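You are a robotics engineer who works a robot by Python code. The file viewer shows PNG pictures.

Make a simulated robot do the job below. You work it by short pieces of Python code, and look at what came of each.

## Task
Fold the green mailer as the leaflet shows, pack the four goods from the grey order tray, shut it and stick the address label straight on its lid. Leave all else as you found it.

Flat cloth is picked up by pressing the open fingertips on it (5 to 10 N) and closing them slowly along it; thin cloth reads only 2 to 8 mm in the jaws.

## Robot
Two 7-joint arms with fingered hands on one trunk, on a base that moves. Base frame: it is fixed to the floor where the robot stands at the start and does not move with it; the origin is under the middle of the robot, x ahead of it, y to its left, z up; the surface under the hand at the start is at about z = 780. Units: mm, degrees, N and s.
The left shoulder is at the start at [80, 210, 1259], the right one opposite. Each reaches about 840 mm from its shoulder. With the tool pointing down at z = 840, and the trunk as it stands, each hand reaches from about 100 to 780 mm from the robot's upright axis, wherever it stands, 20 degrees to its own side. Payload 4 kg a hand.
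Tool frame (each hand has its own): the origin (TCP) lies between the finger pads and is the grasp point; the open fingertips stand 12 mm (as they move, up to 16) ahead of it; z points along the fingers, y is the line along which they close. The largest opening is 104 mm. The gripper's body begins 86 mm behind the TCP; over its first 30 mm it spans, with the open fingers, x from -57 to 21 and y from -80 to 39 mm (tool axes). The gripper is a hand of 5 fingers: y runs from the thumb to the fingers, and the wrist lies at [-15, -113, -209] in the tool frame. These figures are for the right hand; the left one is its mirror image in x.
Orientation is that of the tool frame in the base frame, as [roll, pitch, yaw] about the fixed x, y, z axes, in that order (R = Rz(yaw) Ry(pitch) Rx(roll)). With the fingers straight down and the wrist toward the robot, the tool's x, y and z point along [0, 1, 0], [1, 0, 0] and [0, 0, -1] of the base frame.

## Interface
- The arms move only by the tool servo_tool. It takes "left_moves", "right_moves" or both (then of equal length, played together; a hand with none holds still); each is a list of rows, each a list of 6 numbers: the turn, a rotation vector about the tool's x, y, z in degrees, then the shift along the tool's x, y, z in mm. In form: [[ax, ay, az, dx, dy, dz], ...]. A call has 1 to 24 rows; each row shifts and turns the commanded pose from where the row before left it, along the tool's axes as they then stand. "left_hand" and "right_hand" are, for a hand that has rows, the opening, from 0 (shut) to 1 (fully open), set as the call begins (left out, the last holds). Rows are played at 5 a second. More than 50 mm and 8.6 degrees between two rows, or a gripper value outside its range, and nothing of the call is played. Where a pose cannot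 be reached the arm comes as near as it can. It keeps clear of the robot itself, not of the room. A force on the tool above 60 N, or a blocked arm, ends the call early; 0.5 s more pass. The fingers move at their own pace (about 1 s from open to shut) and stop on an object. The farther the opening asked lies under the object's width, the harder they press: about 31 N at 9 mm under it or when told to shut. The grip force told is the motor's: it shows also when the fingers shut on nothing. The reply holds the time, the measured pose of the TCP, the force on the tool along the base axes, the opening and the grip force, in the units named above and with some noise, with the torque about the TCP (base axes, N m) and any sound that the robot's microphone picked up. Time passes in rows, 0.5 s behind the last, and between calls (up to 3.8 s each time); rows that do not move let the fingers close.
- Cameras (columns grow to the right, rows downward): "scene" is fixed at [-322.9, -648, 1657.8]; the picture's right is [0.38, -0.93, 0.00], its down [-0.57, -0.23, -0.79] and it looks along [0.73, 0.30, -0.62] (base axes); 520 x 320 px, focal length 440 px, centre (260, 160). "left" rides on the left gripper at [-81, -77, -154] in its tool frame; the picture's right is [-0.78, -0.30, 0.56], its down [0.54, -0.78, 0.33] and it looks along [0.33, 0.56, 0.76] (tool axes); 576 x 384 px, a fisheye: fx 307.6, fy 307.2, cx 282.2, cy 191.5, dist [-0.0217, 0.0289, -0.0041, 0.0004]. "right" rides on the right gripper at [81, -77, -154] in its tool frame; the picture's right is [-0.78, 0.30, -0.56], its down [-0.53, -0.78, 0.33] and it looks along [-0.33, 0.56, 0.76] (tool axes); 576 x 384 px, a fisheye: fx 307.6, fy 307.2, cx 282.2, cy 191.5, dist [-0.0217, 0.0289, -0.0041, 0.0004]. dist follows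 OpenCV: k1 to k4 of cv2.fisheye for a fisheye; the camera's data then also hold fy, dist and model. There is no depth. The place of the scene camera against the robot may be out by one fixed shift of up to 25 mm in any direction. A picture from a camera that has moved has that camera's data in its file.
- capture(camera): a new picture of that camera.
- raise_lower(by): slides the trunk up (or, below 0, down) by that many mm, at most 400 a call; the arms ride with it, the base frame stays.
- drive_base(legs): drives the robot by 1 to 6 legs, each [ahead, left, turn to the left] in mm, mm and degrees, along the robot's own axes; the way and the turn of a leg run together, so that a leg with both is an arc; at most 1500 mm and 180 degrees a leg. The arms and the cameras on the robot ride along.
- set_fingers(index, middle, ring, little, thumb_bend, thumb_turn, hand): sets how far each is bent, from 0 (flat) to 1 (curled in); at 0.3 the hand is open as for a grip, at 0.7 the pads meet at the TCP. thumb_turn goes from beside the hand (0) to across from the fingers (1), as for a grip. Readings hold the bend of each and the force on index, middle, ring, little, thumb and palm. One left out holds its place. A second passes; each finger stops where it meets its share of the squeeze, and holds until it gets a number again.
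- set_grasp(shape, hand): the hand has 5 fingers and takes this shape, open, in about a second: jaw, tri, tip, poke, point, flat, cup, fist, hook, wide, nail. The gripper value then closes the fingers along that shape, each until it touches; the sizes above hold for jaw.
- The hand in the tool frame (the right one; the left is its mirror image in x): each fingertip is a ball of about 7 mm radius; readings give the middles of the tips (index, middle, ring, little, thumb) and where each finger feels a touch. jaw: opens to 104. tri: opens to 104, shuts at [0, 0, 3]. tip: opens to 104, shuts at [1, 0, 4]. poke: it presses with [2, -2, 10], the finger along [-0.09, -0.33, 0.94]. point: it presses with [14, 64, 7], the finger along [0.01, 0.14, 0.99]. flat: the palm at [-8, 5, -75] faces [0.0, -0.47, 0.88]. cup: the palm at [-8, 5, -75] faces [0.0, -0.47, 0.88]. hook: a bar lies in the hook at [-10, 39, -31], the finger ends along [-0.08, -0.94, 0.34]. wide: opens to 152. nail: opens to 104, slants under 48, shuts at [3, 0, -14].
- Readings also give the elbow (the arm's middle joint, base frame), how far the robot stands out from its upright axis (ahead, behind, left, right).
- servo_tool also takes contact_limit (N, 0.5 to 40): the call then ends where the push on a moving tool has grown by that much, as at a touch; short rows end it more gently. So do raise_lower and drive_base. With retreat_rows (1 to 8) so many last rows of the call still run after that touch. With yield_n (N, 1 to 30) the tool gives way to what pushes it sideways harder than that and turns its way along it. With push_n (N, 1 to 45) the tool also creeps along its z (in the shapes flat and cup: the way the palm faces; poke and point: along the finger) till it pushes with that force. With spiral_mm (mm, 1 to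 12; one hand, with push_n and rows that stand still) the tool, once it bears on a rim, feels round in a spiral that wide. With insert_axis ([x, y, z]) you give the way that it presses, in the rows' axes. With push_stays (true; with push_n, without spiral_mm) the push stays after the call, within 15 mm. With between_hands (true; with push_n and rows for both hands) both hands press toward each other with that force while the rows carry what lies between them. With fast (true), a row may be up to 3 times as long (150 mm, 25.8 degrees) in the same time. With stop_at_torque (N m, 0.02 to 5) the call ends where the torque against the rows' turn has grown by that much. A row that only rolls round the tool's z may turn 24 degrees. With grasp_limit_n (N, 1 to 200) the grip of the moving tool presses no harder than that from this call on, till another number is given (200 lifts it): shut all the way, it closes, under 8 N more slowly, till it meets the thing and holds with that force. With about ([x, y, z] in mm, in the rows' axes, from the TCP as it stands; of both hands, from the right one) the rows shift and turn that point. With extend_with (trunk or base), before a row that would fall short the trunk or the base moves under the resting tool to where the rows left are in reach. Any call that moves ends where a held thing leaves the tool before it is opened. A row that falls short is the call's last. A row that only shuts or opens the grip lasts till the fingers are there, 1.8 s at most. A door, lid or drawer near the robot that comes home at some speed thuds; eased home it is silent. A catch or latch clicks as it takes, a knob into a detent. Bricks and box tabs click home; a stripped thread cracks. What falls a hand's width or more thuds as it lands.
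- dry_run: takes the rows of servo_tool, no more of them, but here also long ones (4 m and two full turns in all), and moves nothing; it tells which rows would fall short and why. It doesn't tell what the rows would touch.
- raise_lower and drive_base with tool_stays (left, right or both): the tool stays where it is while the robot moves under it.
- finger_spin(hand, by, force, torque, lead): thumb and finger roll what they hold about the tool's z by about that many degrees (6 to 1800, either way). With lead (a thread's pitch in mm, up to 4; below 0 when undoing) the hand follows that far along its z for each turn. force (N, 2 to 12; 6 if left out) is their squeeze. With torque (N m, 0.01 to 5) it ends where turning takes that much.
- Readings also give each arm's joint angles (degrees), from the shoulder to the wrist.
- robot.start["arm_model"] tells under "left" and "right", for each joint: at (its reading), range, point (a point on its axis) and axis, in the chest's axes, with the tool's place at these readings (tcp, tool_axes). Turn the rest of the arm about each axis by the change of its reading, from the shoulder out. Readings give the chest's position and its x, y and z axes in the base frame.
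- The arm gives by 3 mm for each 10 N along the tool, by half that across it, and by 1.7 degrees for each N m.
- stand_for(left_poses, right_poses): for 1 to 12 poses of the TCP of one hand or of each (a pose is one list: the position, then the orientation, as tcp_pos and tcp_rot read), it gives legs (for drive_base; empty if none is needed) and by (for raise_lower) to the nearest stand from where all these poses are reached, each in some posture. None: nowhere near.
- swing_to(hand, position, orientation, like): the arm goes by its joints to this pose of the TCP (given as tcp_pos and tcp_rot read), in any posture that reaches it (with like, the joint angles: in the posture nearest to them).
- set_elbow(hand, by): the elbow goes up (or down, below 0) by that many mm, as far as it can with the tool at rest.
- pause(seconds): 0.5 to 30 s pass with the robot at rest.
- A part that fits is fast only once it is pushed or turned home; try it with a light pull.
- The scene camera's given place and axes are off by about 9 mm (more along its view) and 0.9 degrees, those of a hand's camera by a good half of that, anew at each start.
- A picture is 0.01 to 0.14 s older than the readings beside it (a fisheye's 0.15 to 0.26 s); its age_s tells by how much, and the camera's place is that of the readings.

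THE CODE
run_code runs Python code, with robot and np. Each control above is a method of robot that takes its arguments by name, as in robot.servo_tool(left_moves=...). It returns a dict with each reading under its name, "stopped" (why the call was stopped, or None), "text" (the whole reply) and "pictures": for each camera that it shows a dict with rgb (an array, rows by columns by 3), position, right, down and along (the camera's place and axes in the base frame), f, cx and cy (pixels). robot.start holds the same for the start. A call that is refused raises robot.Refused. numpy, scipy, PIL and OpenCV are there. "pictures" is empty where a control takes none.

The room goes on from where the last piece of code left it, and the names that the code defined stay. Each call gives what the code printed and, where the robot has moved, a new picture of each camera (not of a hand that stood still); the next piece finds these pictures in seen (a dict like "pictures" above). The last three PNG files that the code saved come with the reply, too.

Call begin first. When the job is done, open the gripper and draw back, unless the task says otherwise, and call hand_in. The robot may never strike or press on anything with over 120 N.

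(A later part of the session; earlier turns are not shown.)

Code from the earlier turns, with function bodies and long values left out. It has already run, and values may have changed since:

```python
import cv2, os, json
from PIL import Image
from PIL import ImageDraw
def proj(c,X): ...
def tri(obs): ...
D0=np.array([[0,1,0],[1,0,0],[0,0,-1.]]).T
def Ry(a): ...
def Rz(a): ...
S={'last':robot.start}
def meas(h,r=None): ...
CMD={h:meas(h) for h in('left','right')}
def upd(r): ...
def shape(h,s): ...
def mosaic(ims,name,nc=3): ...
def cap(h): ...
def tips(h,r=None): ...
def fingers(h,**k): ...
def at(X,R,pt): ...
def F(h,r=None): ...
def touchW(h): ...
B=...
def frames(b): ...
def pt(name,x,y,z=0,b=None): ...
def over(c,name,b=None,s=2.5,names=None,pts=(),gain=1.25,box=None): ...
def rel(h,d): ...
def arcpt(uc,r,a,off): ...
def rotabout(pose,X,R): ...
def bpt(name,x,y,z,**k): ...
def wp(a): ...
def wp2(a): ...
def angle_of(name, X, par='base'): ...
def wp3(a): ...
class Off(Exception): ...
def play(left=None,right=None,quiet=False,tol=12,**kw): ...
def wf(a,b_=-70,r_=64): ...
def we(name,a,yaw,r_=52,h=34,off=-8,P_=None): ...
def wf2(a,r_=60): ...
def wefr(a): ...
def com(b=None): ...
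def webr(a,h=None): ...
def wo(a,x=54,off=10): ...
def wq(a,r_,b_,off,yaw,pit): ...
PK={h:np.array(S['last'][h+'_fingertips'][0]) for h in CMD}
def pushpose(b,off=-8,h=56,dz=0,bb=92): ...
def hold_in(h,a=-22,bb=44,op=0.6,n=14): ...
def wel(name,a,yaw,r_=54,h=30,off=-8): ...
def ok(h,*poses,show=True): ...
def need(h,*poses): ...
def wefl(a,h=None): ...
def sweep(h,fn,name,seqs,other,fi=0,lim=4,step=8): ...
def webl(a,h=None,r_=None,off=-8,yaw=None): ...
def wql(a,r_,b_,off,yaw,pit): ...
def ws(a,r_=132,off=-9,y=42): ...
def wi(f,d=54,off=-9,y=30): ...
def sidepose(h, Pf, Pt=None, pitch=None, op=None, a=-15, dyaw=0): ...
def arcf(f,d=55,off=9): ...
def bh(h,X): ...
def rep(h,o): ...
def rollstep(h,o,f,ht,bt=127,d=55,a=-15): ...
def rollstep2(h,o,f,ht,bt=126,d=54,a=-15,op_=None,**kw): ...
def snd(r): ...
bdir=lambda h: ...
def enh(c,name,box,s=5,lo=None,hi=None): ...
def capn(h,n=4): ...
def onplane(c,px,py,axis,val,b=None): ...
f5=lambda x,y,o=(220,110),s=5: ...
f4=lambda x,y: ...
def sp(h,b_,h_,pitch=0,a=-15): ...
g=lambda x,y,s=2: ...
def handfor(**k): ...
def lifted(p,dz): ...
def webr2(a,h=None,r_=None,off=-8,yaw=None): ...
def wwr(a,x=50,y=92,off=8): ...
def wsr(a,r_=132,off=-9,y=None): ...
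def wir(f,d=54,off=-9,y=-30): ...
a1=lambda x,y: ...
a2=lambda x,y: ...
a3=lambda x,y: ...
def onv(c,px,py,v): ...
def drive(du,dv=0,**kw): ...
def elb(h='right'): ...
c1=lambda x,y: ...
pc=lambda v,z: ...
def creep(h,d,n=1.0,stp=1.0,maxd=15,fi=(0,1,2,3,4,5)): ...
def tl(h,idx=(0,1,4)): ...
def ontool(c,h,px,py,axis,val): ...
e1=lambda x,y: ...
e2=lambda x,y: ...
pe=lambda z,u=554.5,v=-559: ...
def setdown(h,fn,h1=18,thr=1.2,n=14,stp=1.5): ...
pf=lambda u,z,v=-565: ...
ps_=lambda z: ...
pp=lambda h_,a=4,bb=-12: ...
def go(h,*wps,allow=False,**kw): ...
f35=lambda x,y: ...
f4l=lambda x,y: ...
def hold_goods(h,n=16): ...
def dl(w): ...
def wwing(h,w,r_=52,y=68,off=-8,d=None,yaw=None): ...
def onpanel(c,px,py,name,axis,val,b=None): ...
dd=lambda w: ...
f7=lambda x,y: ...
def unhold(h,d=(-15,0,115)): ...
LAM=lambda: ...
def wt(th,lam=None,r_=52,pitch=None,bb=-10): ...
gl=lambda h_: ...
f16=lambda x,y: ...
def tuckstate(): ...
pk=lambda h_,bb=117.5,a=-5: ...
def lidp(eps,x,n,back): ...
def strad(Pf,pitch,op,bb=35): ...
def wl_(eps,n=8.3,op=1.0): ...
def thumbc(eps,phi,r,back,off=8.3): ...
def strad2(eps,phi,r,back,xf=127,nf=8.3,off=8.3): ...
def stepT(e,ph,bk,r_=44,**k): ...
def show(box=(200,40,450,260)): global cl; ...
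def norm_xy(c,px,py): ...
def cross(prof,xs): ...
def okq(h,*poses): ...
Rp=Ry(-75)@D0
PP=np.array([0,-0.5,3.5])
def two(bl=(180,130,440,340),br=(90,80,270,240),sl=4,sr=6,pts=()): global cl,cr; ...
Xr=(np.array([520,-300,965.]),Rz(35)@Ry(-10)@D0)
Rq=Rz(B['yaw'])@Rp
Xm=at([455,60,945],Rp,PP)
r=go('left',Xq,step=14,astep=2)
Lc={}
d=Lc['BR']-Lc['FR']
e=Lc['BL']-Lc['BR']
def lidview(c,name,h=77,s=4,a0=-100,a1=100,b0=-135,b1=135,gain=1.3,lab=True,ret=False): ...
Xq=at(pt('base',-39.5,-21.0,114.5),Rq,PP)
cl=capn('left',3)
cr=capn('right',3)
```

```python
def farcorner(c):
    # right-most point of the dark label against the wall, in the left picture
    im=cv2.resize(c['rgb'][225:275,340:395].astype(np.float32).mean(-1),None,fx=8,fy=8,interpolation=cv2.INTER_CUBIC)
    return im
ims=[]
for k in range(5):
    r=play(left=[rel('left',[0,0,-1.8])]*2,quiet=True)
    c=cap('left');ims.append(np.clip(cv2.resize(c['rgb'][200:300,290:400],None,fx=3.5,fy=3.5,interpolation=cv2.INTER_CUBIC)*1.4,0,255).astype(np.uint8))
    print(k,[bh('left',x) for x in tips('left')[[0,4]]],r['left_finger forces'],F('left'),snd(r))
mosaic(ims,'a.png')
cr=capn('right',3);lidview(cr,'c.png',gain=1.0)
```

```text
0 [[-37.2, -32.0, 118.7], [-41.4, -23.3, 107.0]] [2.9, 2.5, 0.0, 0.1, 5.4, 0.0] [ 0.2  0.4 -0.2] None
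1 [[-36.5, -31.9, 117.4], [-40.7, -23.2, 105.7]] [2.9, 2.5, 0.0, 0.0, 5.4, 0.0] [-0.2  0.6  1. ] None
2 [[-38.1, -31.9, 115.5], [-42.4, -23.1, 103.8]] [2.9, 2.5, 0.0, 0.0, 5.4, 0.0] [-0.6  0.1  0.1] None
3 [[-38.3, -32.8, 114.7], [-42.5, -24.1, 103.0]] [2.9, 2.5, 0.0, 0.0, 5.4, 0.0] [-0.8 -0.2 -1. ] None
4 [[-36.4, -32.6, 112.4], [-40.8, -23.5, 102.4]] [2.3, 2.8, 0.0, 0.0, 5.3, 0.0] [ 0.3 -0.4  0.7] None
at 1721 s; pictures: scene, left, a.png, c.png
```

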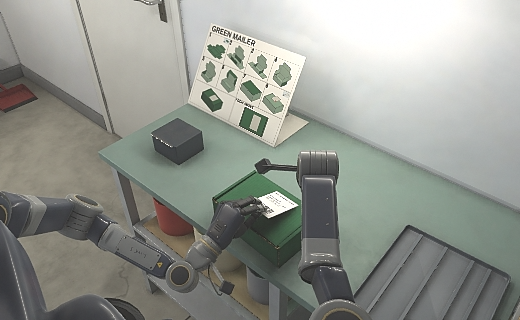

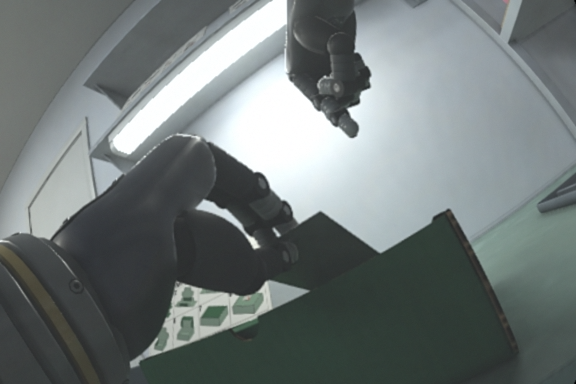

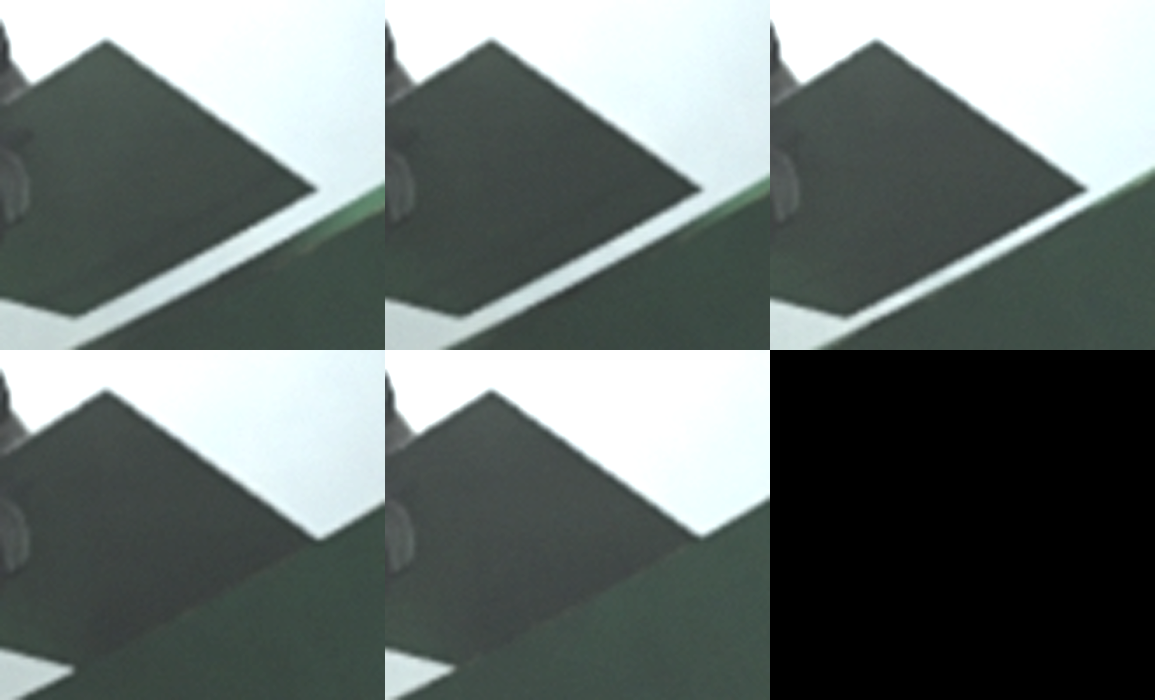

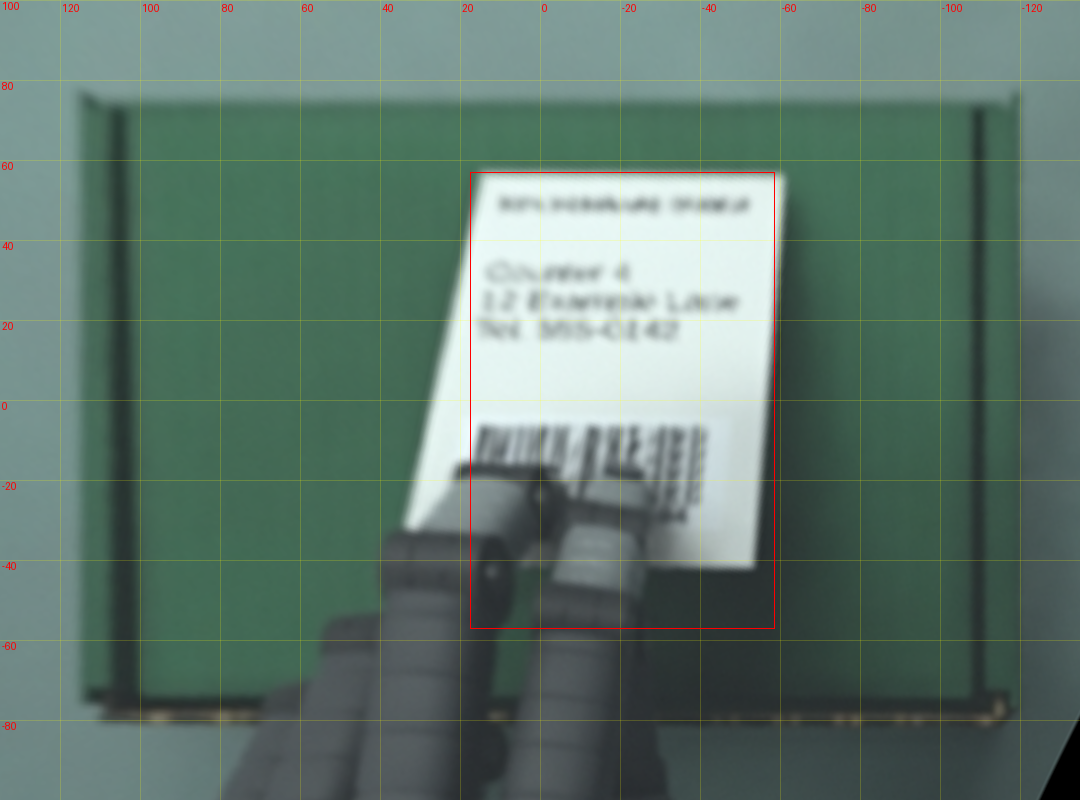

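```python
Rk=Rz(B['yaw']+60)@Ry(-18)@D0
def kp(a,b,h): return at(pt('base',a,b,h),Rk,PK['right'])
need('right',kp(52,-50,160),kp(52,-22,105))
go('right',kp(52,-50,160),step=20,astep=5,quiet=True);go('right',kp(52,-22,105),step=10);print(elb('right'))
upd(robot.pause(seconds=0.6));print(bh('left',tips('right')[0]))
cl=capn('left',3);over(cl,'a.png',s=3,b=False,gain=1.4,box=(160,60,480,340))
cr=capn('right',3);over(cr,'b.png',s=2.5,b=False,gain=1.0);lidview(cr,'c.png',gain=1.0)
```

```text
every row is in reach
t=1725 stop=None
  right: p=[ 549.1 -227.1  889.5] err=[-0.   0.6 -0.5] F=[-0.5 -0.1  0. ] w=0.2 ff=[0.0, 0.0, 0.0, 0.0, 0.0, 0.0]
  > right joints allow a turn about the tool's z of: [20.0, -40.0]
[ 205. -539. 1021.]
[52.7, -21.0, 105.8]
at 1726 s; pictures: scene, right, a.png, b.png, c.png
```

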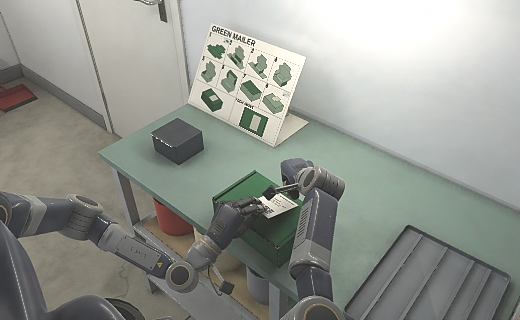

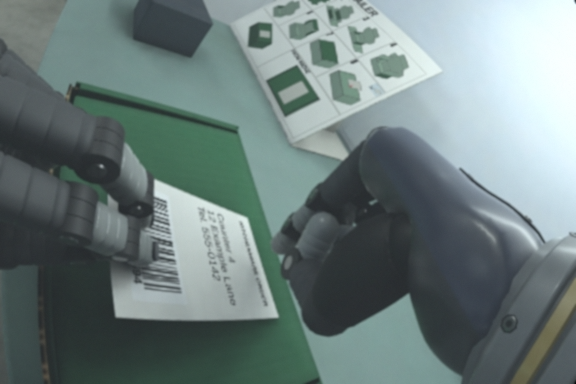

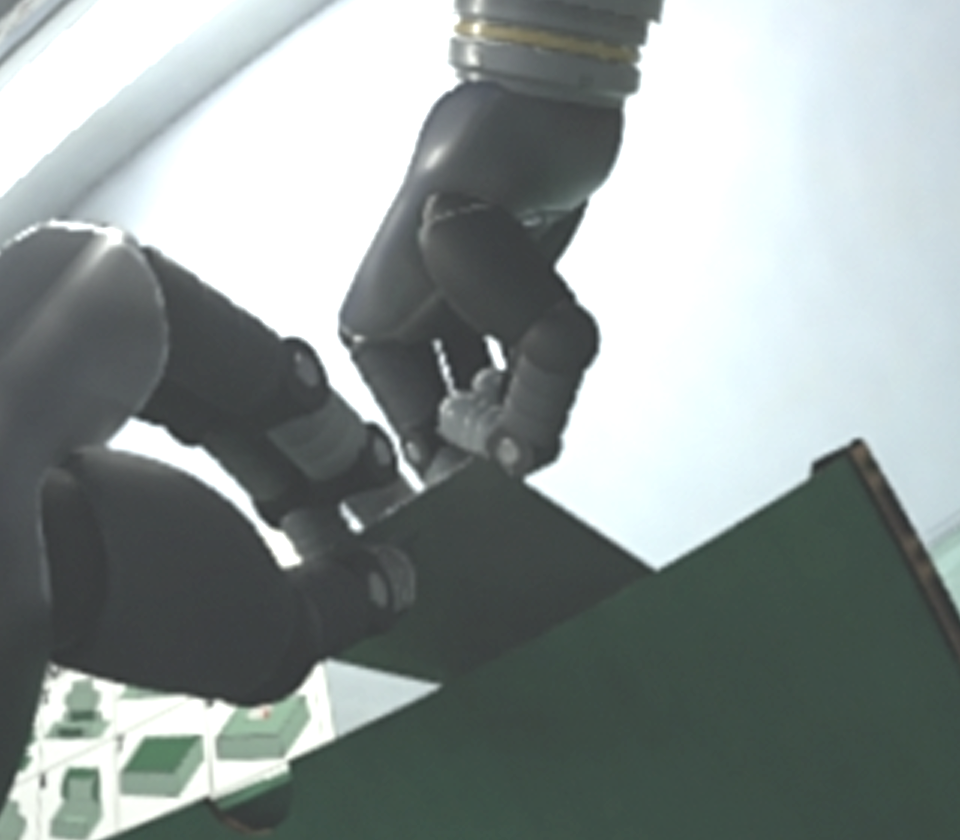

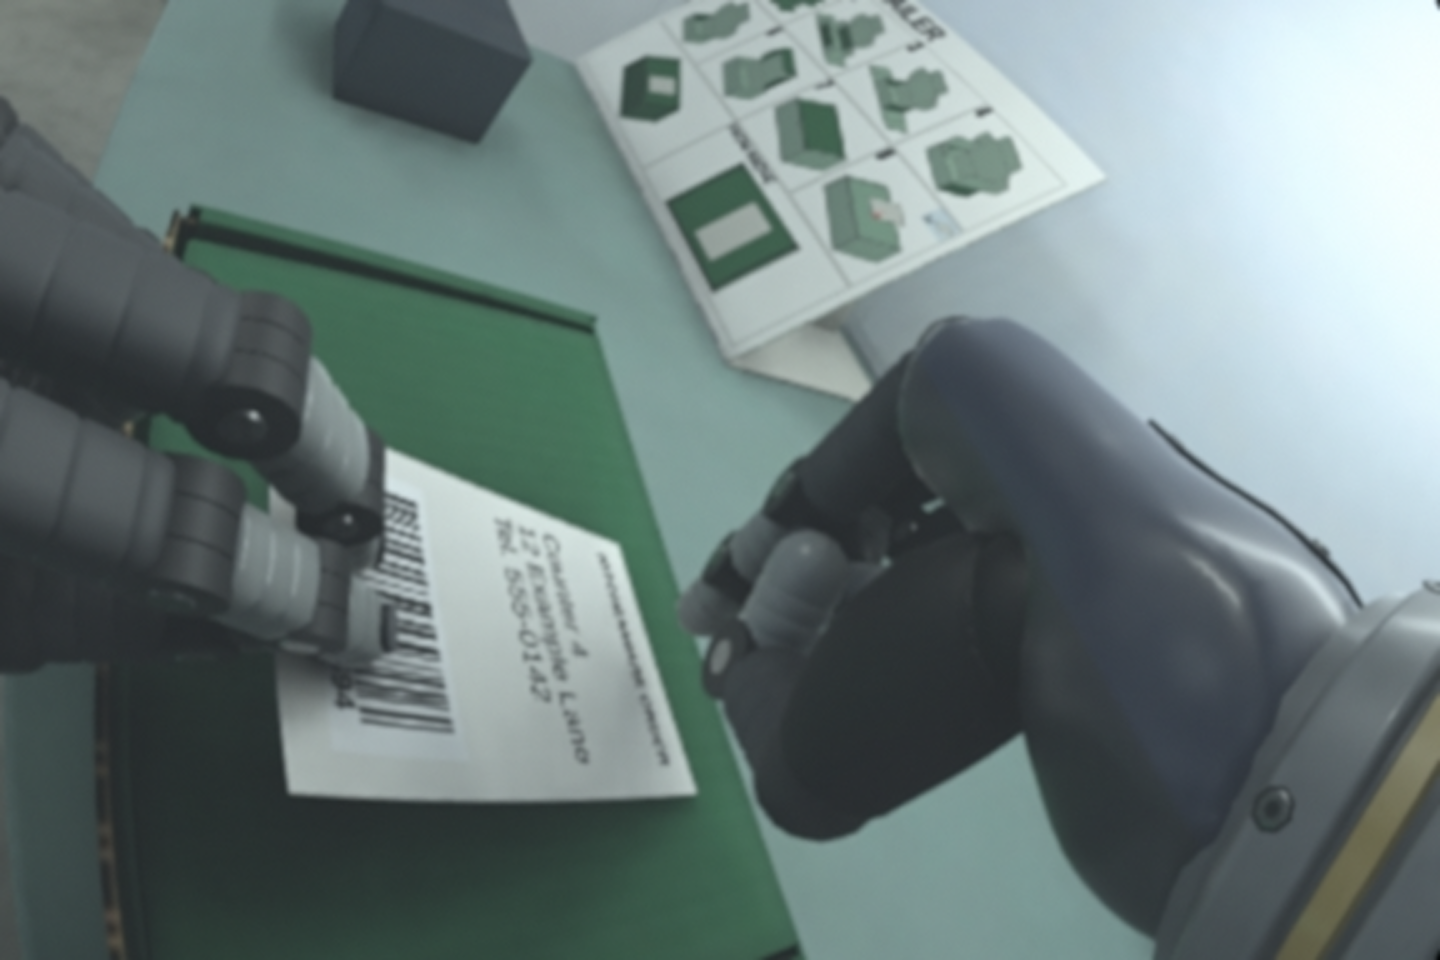

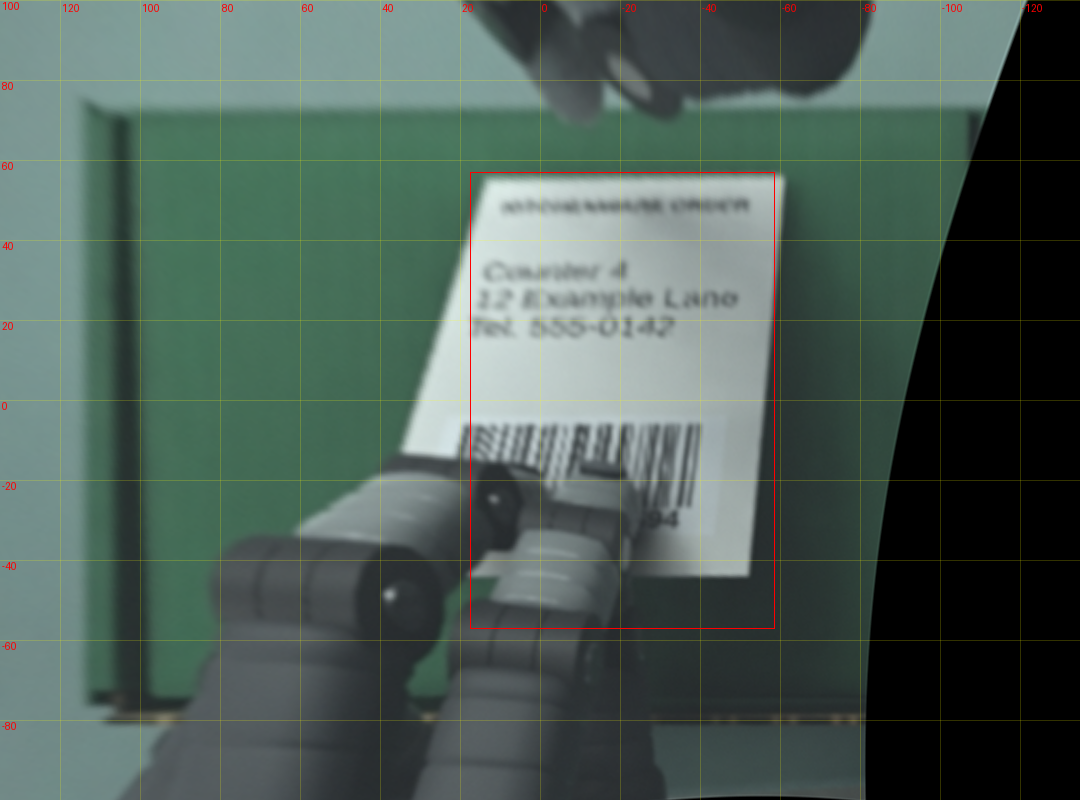

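```python
go('right',kp(49.5,-23.5,93),step=4,quiet=True)
creep('right',[0,0,-1],n=1.6,stp=0.8,maxd=14,fi=(0,))
rep('right','left');print(S['last']['left_finger forces'],bh('left',tips('right')[0]),[bh('left',x) for x in tips('left')[[0,1,4]]])
cr=capn('right',3);over(cr,'b.png',s=2.5,b=False,gain=1.0);lidview(cr,'c.png',gain=1.0)
```

```text
creep 9.6 [3.0, 0.0, 0.0, 0.0, 0.1, 0.0] [[546.4, -222.8, 861.2], None, None, None, None] [-0.8 -0.8  3.6]
 ff [3.3, 0.1, 0.0, 0.0, 0.1, 0.0] w 0.2 touch [[49.4, 18.8, 78.6], None, None, None, None] F [-0.4  0.4  3.5] [ 0.6 -0.1 -0.9]
[2.6, 3.1, 0.0, 0.0, 5.9, 0.1] [50.7, -22.2, 85.5] [[-37.5, -31.6, 112.1], [-38.2, -14.9, 112.5], [-41.3, -24.3, 101.8]]
at 1733 s; pictures: scene, right, b.png, c.png
```

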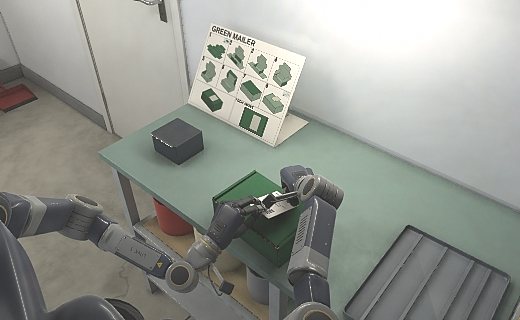

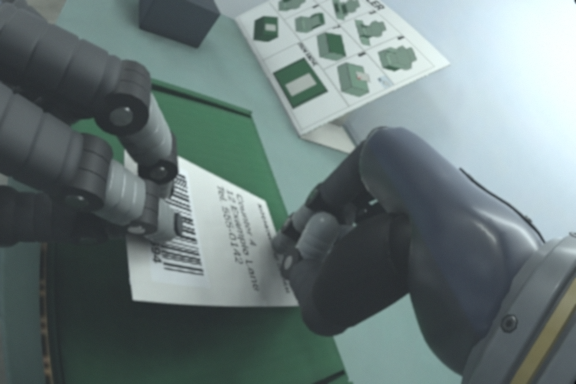

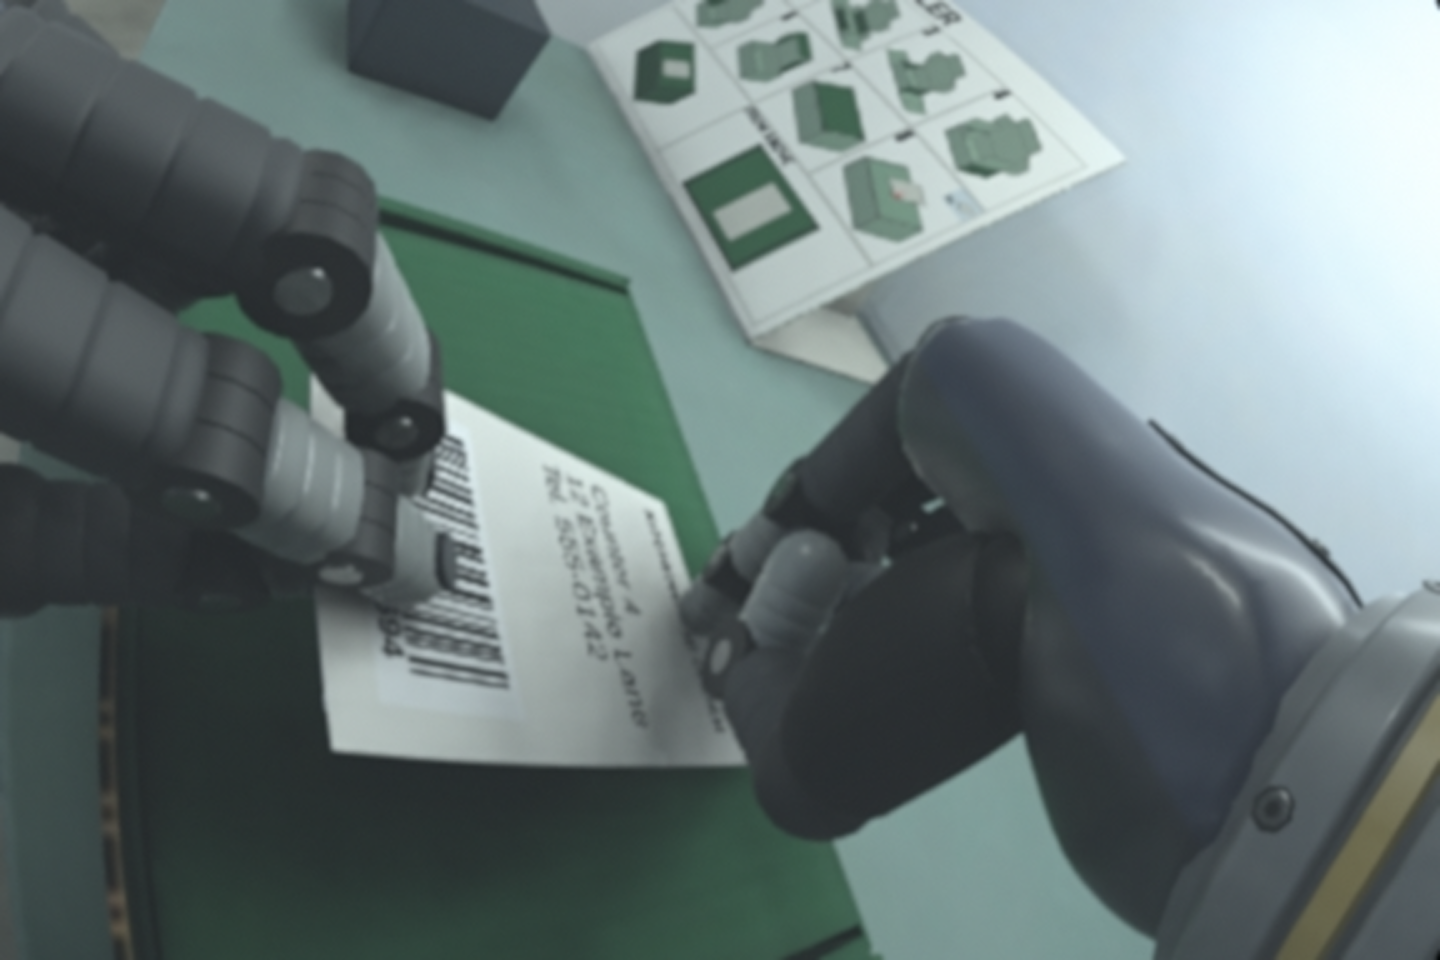

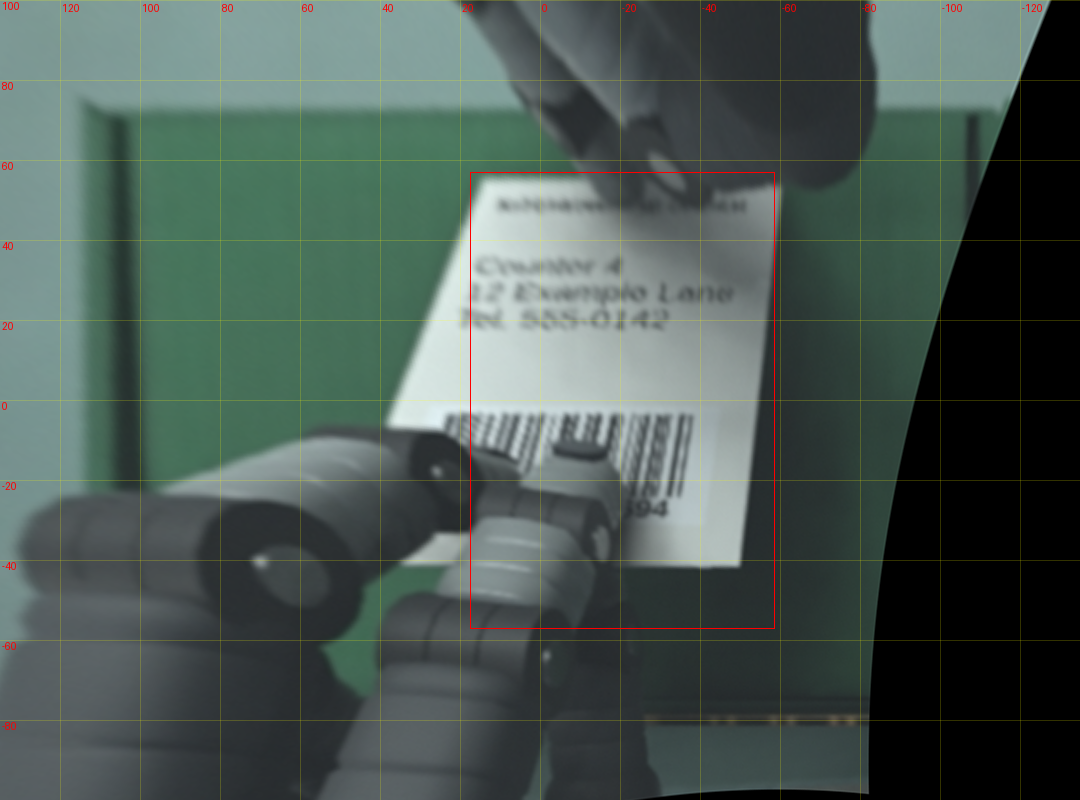

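```python
r=play(right=[CMD['right']]*4,push_n=3.5,push_stays=True)
print(r['left_bend'])
r=fingers('left',index=0.58,middle=0.58);print(r['stopped'],r['left_bend'],r['left_finger forces'],r['right_finger forces'])
print([bh('left',x) for x in tips('left')[[0,1,4]]])
cl=capn('left',2);over(cl,'a.png',s=3,b=False,gain=1.5,box=(160,100,480,340))
cr=capn('right',2);lidview(cr,'c.png',gain=1.0)
```

```text
t=1734 stop=None
  right: p=[ 546.9 -228.3  869.5] err=[0.4 0.7 1.1] F=[-0.4 -0.1  3.8] w=0.2 ff=[3.1, 0.0, 0.0, 0.0, 0.0, 0.1]
  > right joints allow a turn about the tool's z of: [20.0, -40.0]
[0.7, 0.71, 1.0, 1.0, 0.7, 1.0]
None [0.67, 0.66, 1.0, 1.0, 0.71, 1.0] [0.0, 0.1, 0.0, 0.1, 0.3, 0.0] [3.0, 0.0, 0.0, 0.1, 0.0, 0.1]
[[-35.9, -31.7, 118.4], [-35.5, -16.5, 119.7], [-40.5, -24.0, 100.2]]
at 1736 s; pictures: scene, left, a.png, c.png
```

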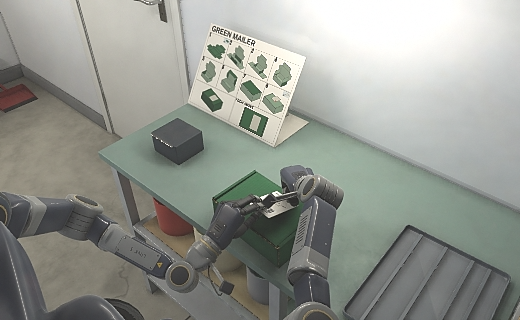

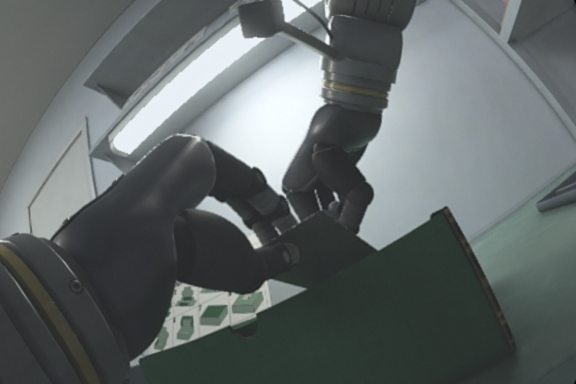

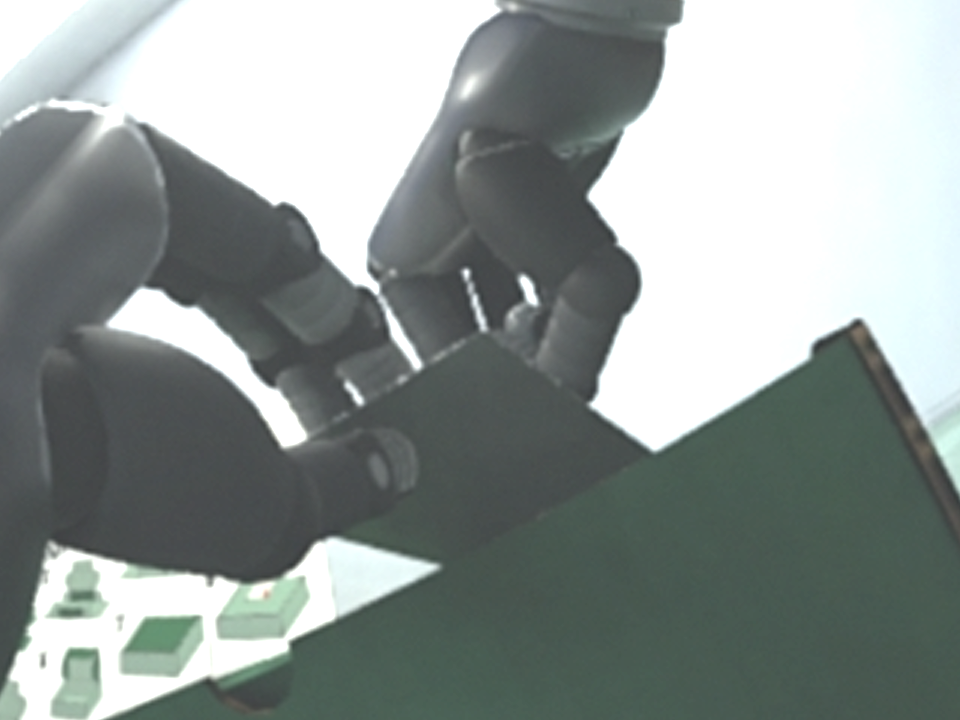

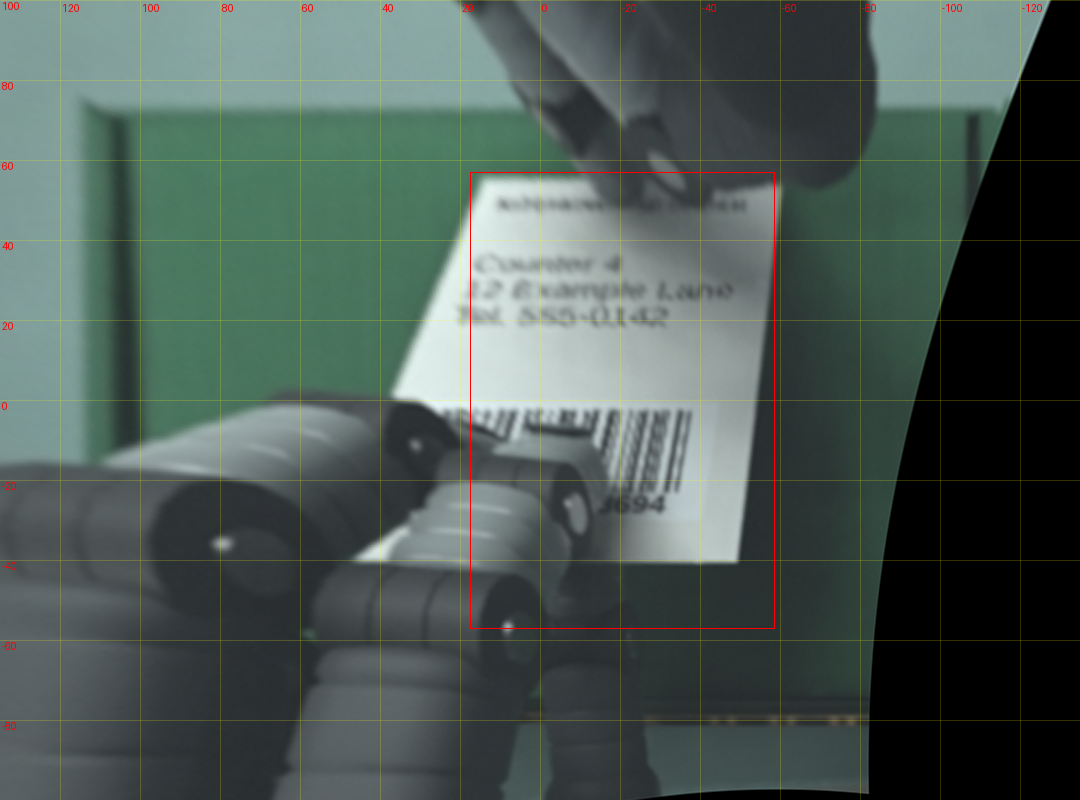

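```python
TH=np.array([-0.5,-5.3,2.2])
q0=np.linalg.inv(frames(B)['base'])@np.r_[CMD['left'][0]+CMD['left'][1]@TH,1];print(q0.round(1))
R24=Rz(B['yaw'])@Ry(-66)@D0
X1=at(pt('base',q0[0]-3,q0[1],91.5),R24,TH)
need('left',X1,(X1[0]+[-60,0,0],R24))
r=go('left',X1,step=1.5,astep=1,allow=True)
print(r['right_finger forces'],[bh('left',x) for x in tips('left')[[0,1,4]]],touchW('left'))
cl=capn('left',2);over(cl,'a.png',s=3,b=False,gain=1.5,box=(160,100,480,340))
cr=capn('right',2);lidview(cr,'c.png',gain=1.0)
```

```text
[-42.  -21.5 101.2   1. ]
every row is in reach
t=1738 stop=None
  left: p=[ 452.1 -218.4  879.5] err=[ 1.  -0.3  0.3] F=[ 0.1 -0.8 -0.4] w=15.6 ff=[0.1, 0.1, 0.1, 0.0, 0.3, 0.1]
  > left joints allow a turn about the tool's z of: [110.0, -310.0]
[3.2, 0.0, 0.0, 0.0, 0.1, 0.0] [[-29.7, -32.2, 115.6], [-31.0, -13.5, 115.9], [-43.4, -21.2, 89.2]] None
at 1738 s; pictures: scene, left, a.png, c.png
```

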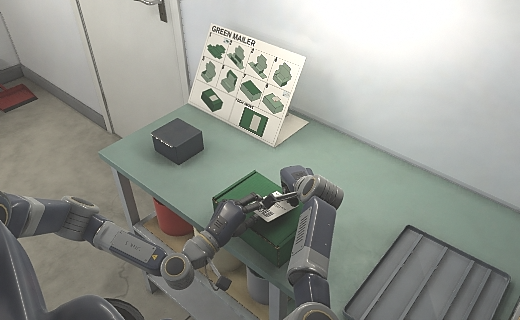

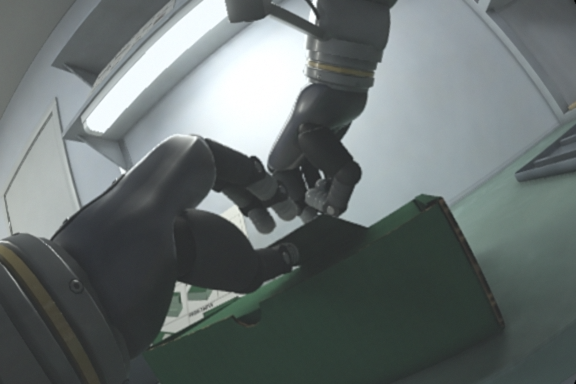

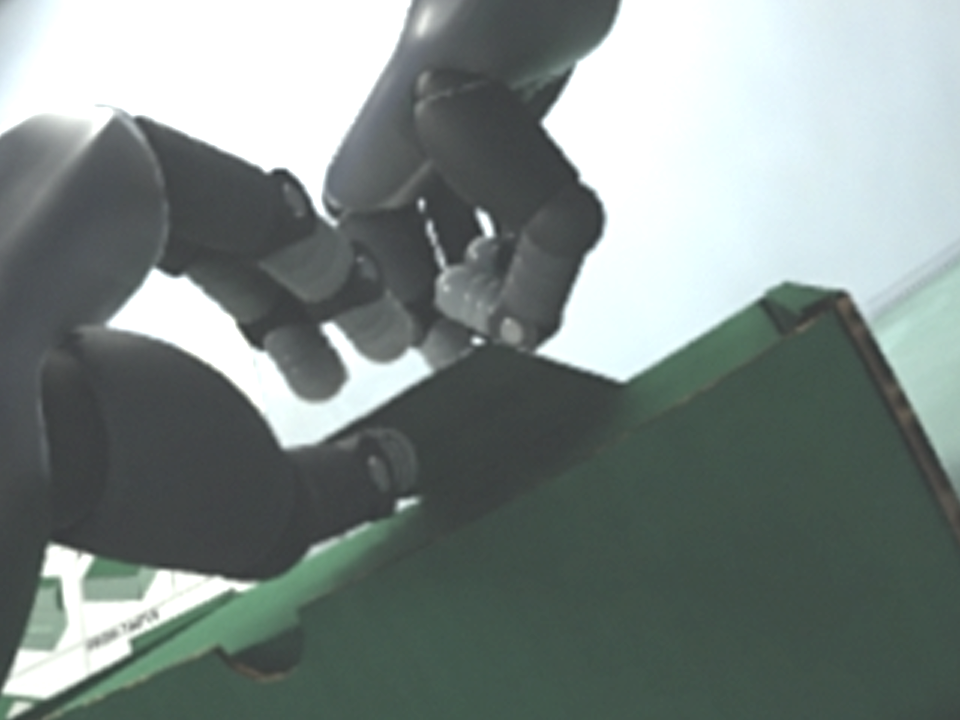

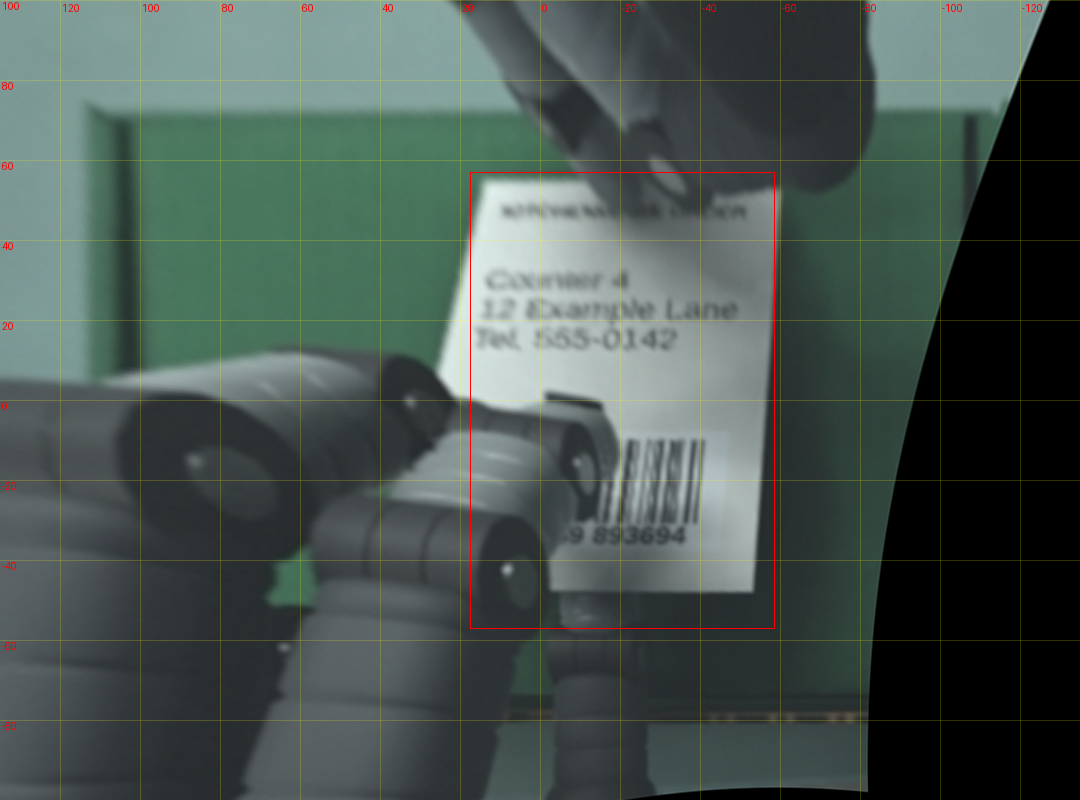

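```python
da=Rz(B['yaw'])@np.array([-1.,0,0])
for k in range(4):
    r=go('left',rel('left',da*7),step=1.0,quiet=True,allow=True)
    print(k,r['stopped'],r['left_finger forces'],r['right_finger forces'][0],bh('left',tips('left')[4]),F('left'),snd(r))
cl=capn('left',2);over(cl,'a.png',s=3,b=False,gain=1.5,box=(160,100,480,340))
cr=capn('right',2);lidview(cr,'c.png',gain=1.0,h=76)
```

```text
0 None [0.0, 0.1, 0.1, 0.1, 0.2, 0.0] 3.4 [-50.7, -22.2, 90.0] [-0.5 -0.2 -0.1] None
1 None [0.0, 0.1, 0.1, 0.1, 0.1, 0.0] 3.2 [-56.8, -22.7, 90.8] [-0.   0.1  0.9] None
2 None [0.0, 0.0, 0.1, 0.0, 0.1, 0.0] 3.9 [-65.2, -23.0, 90.7] [ 0.  -0.4  0.4] None
3 None [0.0, 0.0, 0.0, 0.0, 0.0, 0.0] 3.3 [-71.0, -22.0, 92.4] [-0.1  0.5  0.3] None
at 1746 s; pictures: scene, left, a.png, c.png
```

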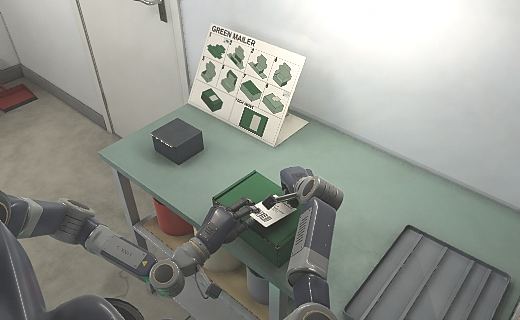

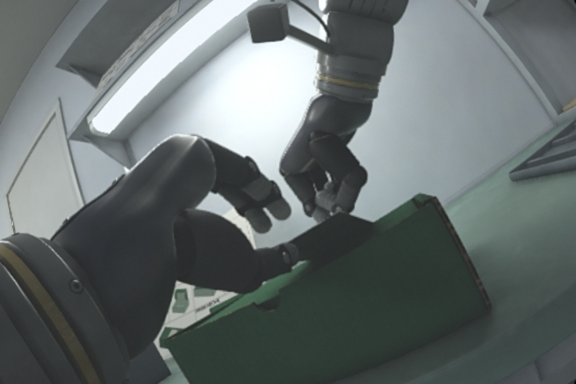

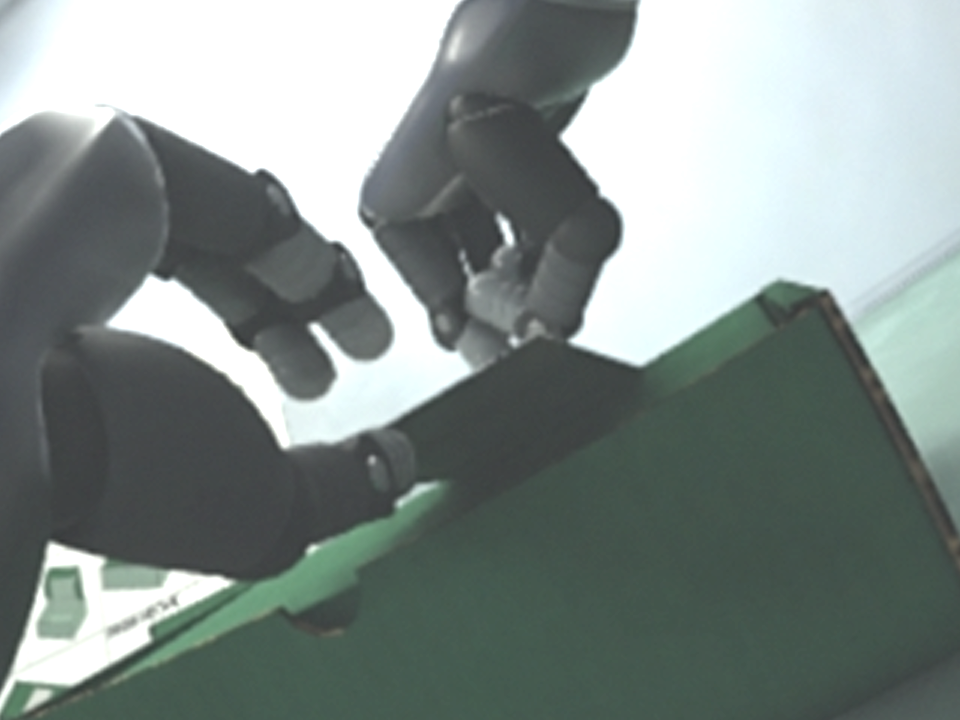

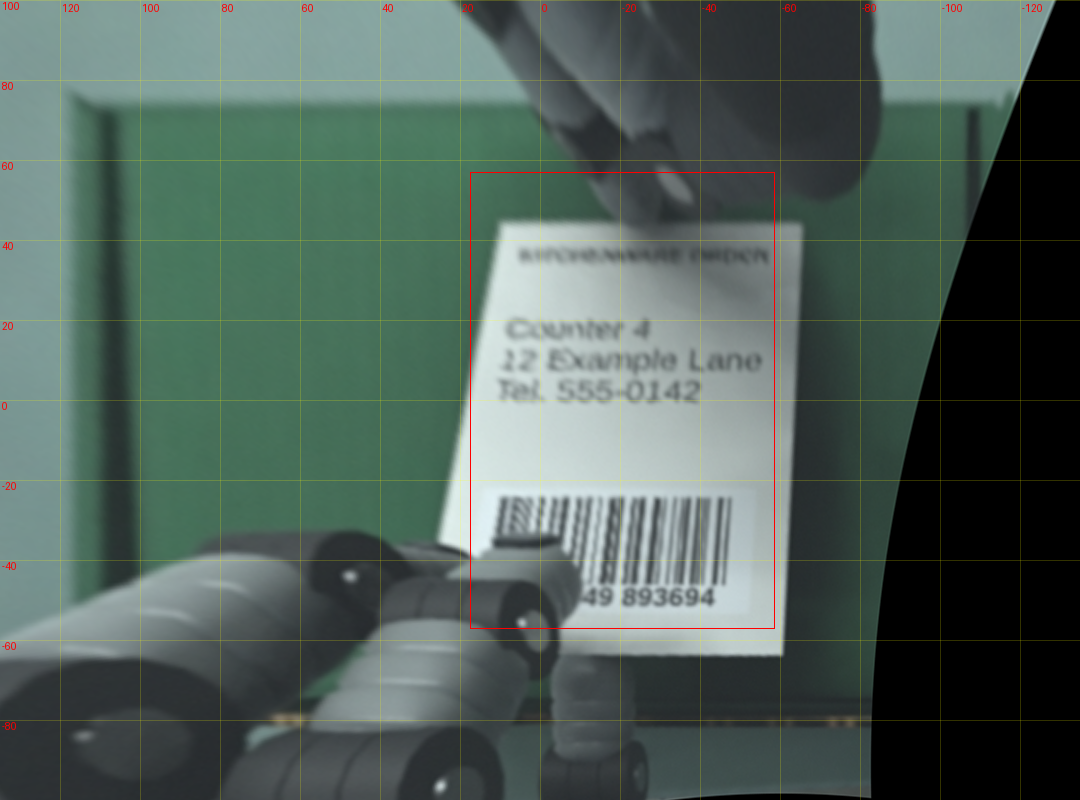

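```python
r=rep('right','left');print(r['left_finger forces'],touchW('left'),bh('left',tips('right')[0]),[bh('left',x) for x in tips('left')[[0,1,4]]],r['left_bend'],r['right_bend'])
print(meas('right')[0],CMD['right'][0]);print(r['text'][-600:])
cl=capn('left',3);enh(cl,'a.png',(250,170,400,290),s=8,lo=15,hi=130)
cr=capn('right',3);over(cr,'b.png',s=4,b=False,gain=1.3,box=(20,120,340,384));lidview(cr,'c.png',gain=1.0,h=76)
```

```text
ff [3.9, 0.0, 0.1, 0.1, 0.0, 0.1] w 0.2 touch [[50.5, 18.3, 74.7], None, None, None, None] F [-1.7 -1.1  3.7] [-0.3 -0.2 -0.2]
[0.1, 0.1, 0.0, 0.0, 0.0, 0.0] None [48.1, -24.4, 80.7] [[-57.6, -29.5, 120.7], [-58.6, -11.6, 120.2], [-70.9, -22.1, 92.3]] [0.56, 0.57, 1.0, 1.0, 0.73, 1.0] [0.71, 0.93, 0.95, 0.96, 1.0, 1.0]
[ 547.1 -228.8  865.1] [ 546.9 -228.3  869.5]
5, 0.96, 1.0, 1.0]
right_finger forces: [3.9, 0.0, 0.1, 0.1, 0.0, 0.1]
right_fingertips: [[3.4, -1.8, 2.0], [-8.8, -2.6, -47.2], [-24.7, -6.9, -55.3], [-37.7, -8.7, -61.8], [6.2, -3.9, -41.0]]
right_touch: [[4.4, 2.5, 9.7], -, -, -, -]
right_joint angles: [24.8, 71.2, -72.5, 56.1, 97.7, -46.7, -41.1]
right_elbow: [12.5, -570.7, 1002.3]
trunk travel left (down, up): [-482.0, 358.0]
robot x, y, heading: [-174.2, -136.8, -19.7]
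stands out: [721.0, 270.0, 356.0, 421.0]
chest position: [-175.7, -136.8, 1107.3]
chest axes: [[0.9419, -0.3358, -0.0023], [0.3358, 0.9419, 0.0006], [0.002, -0.0013, 1.0]]
at 1746 s; pictures: scene, a.png, b.png, c.png
```

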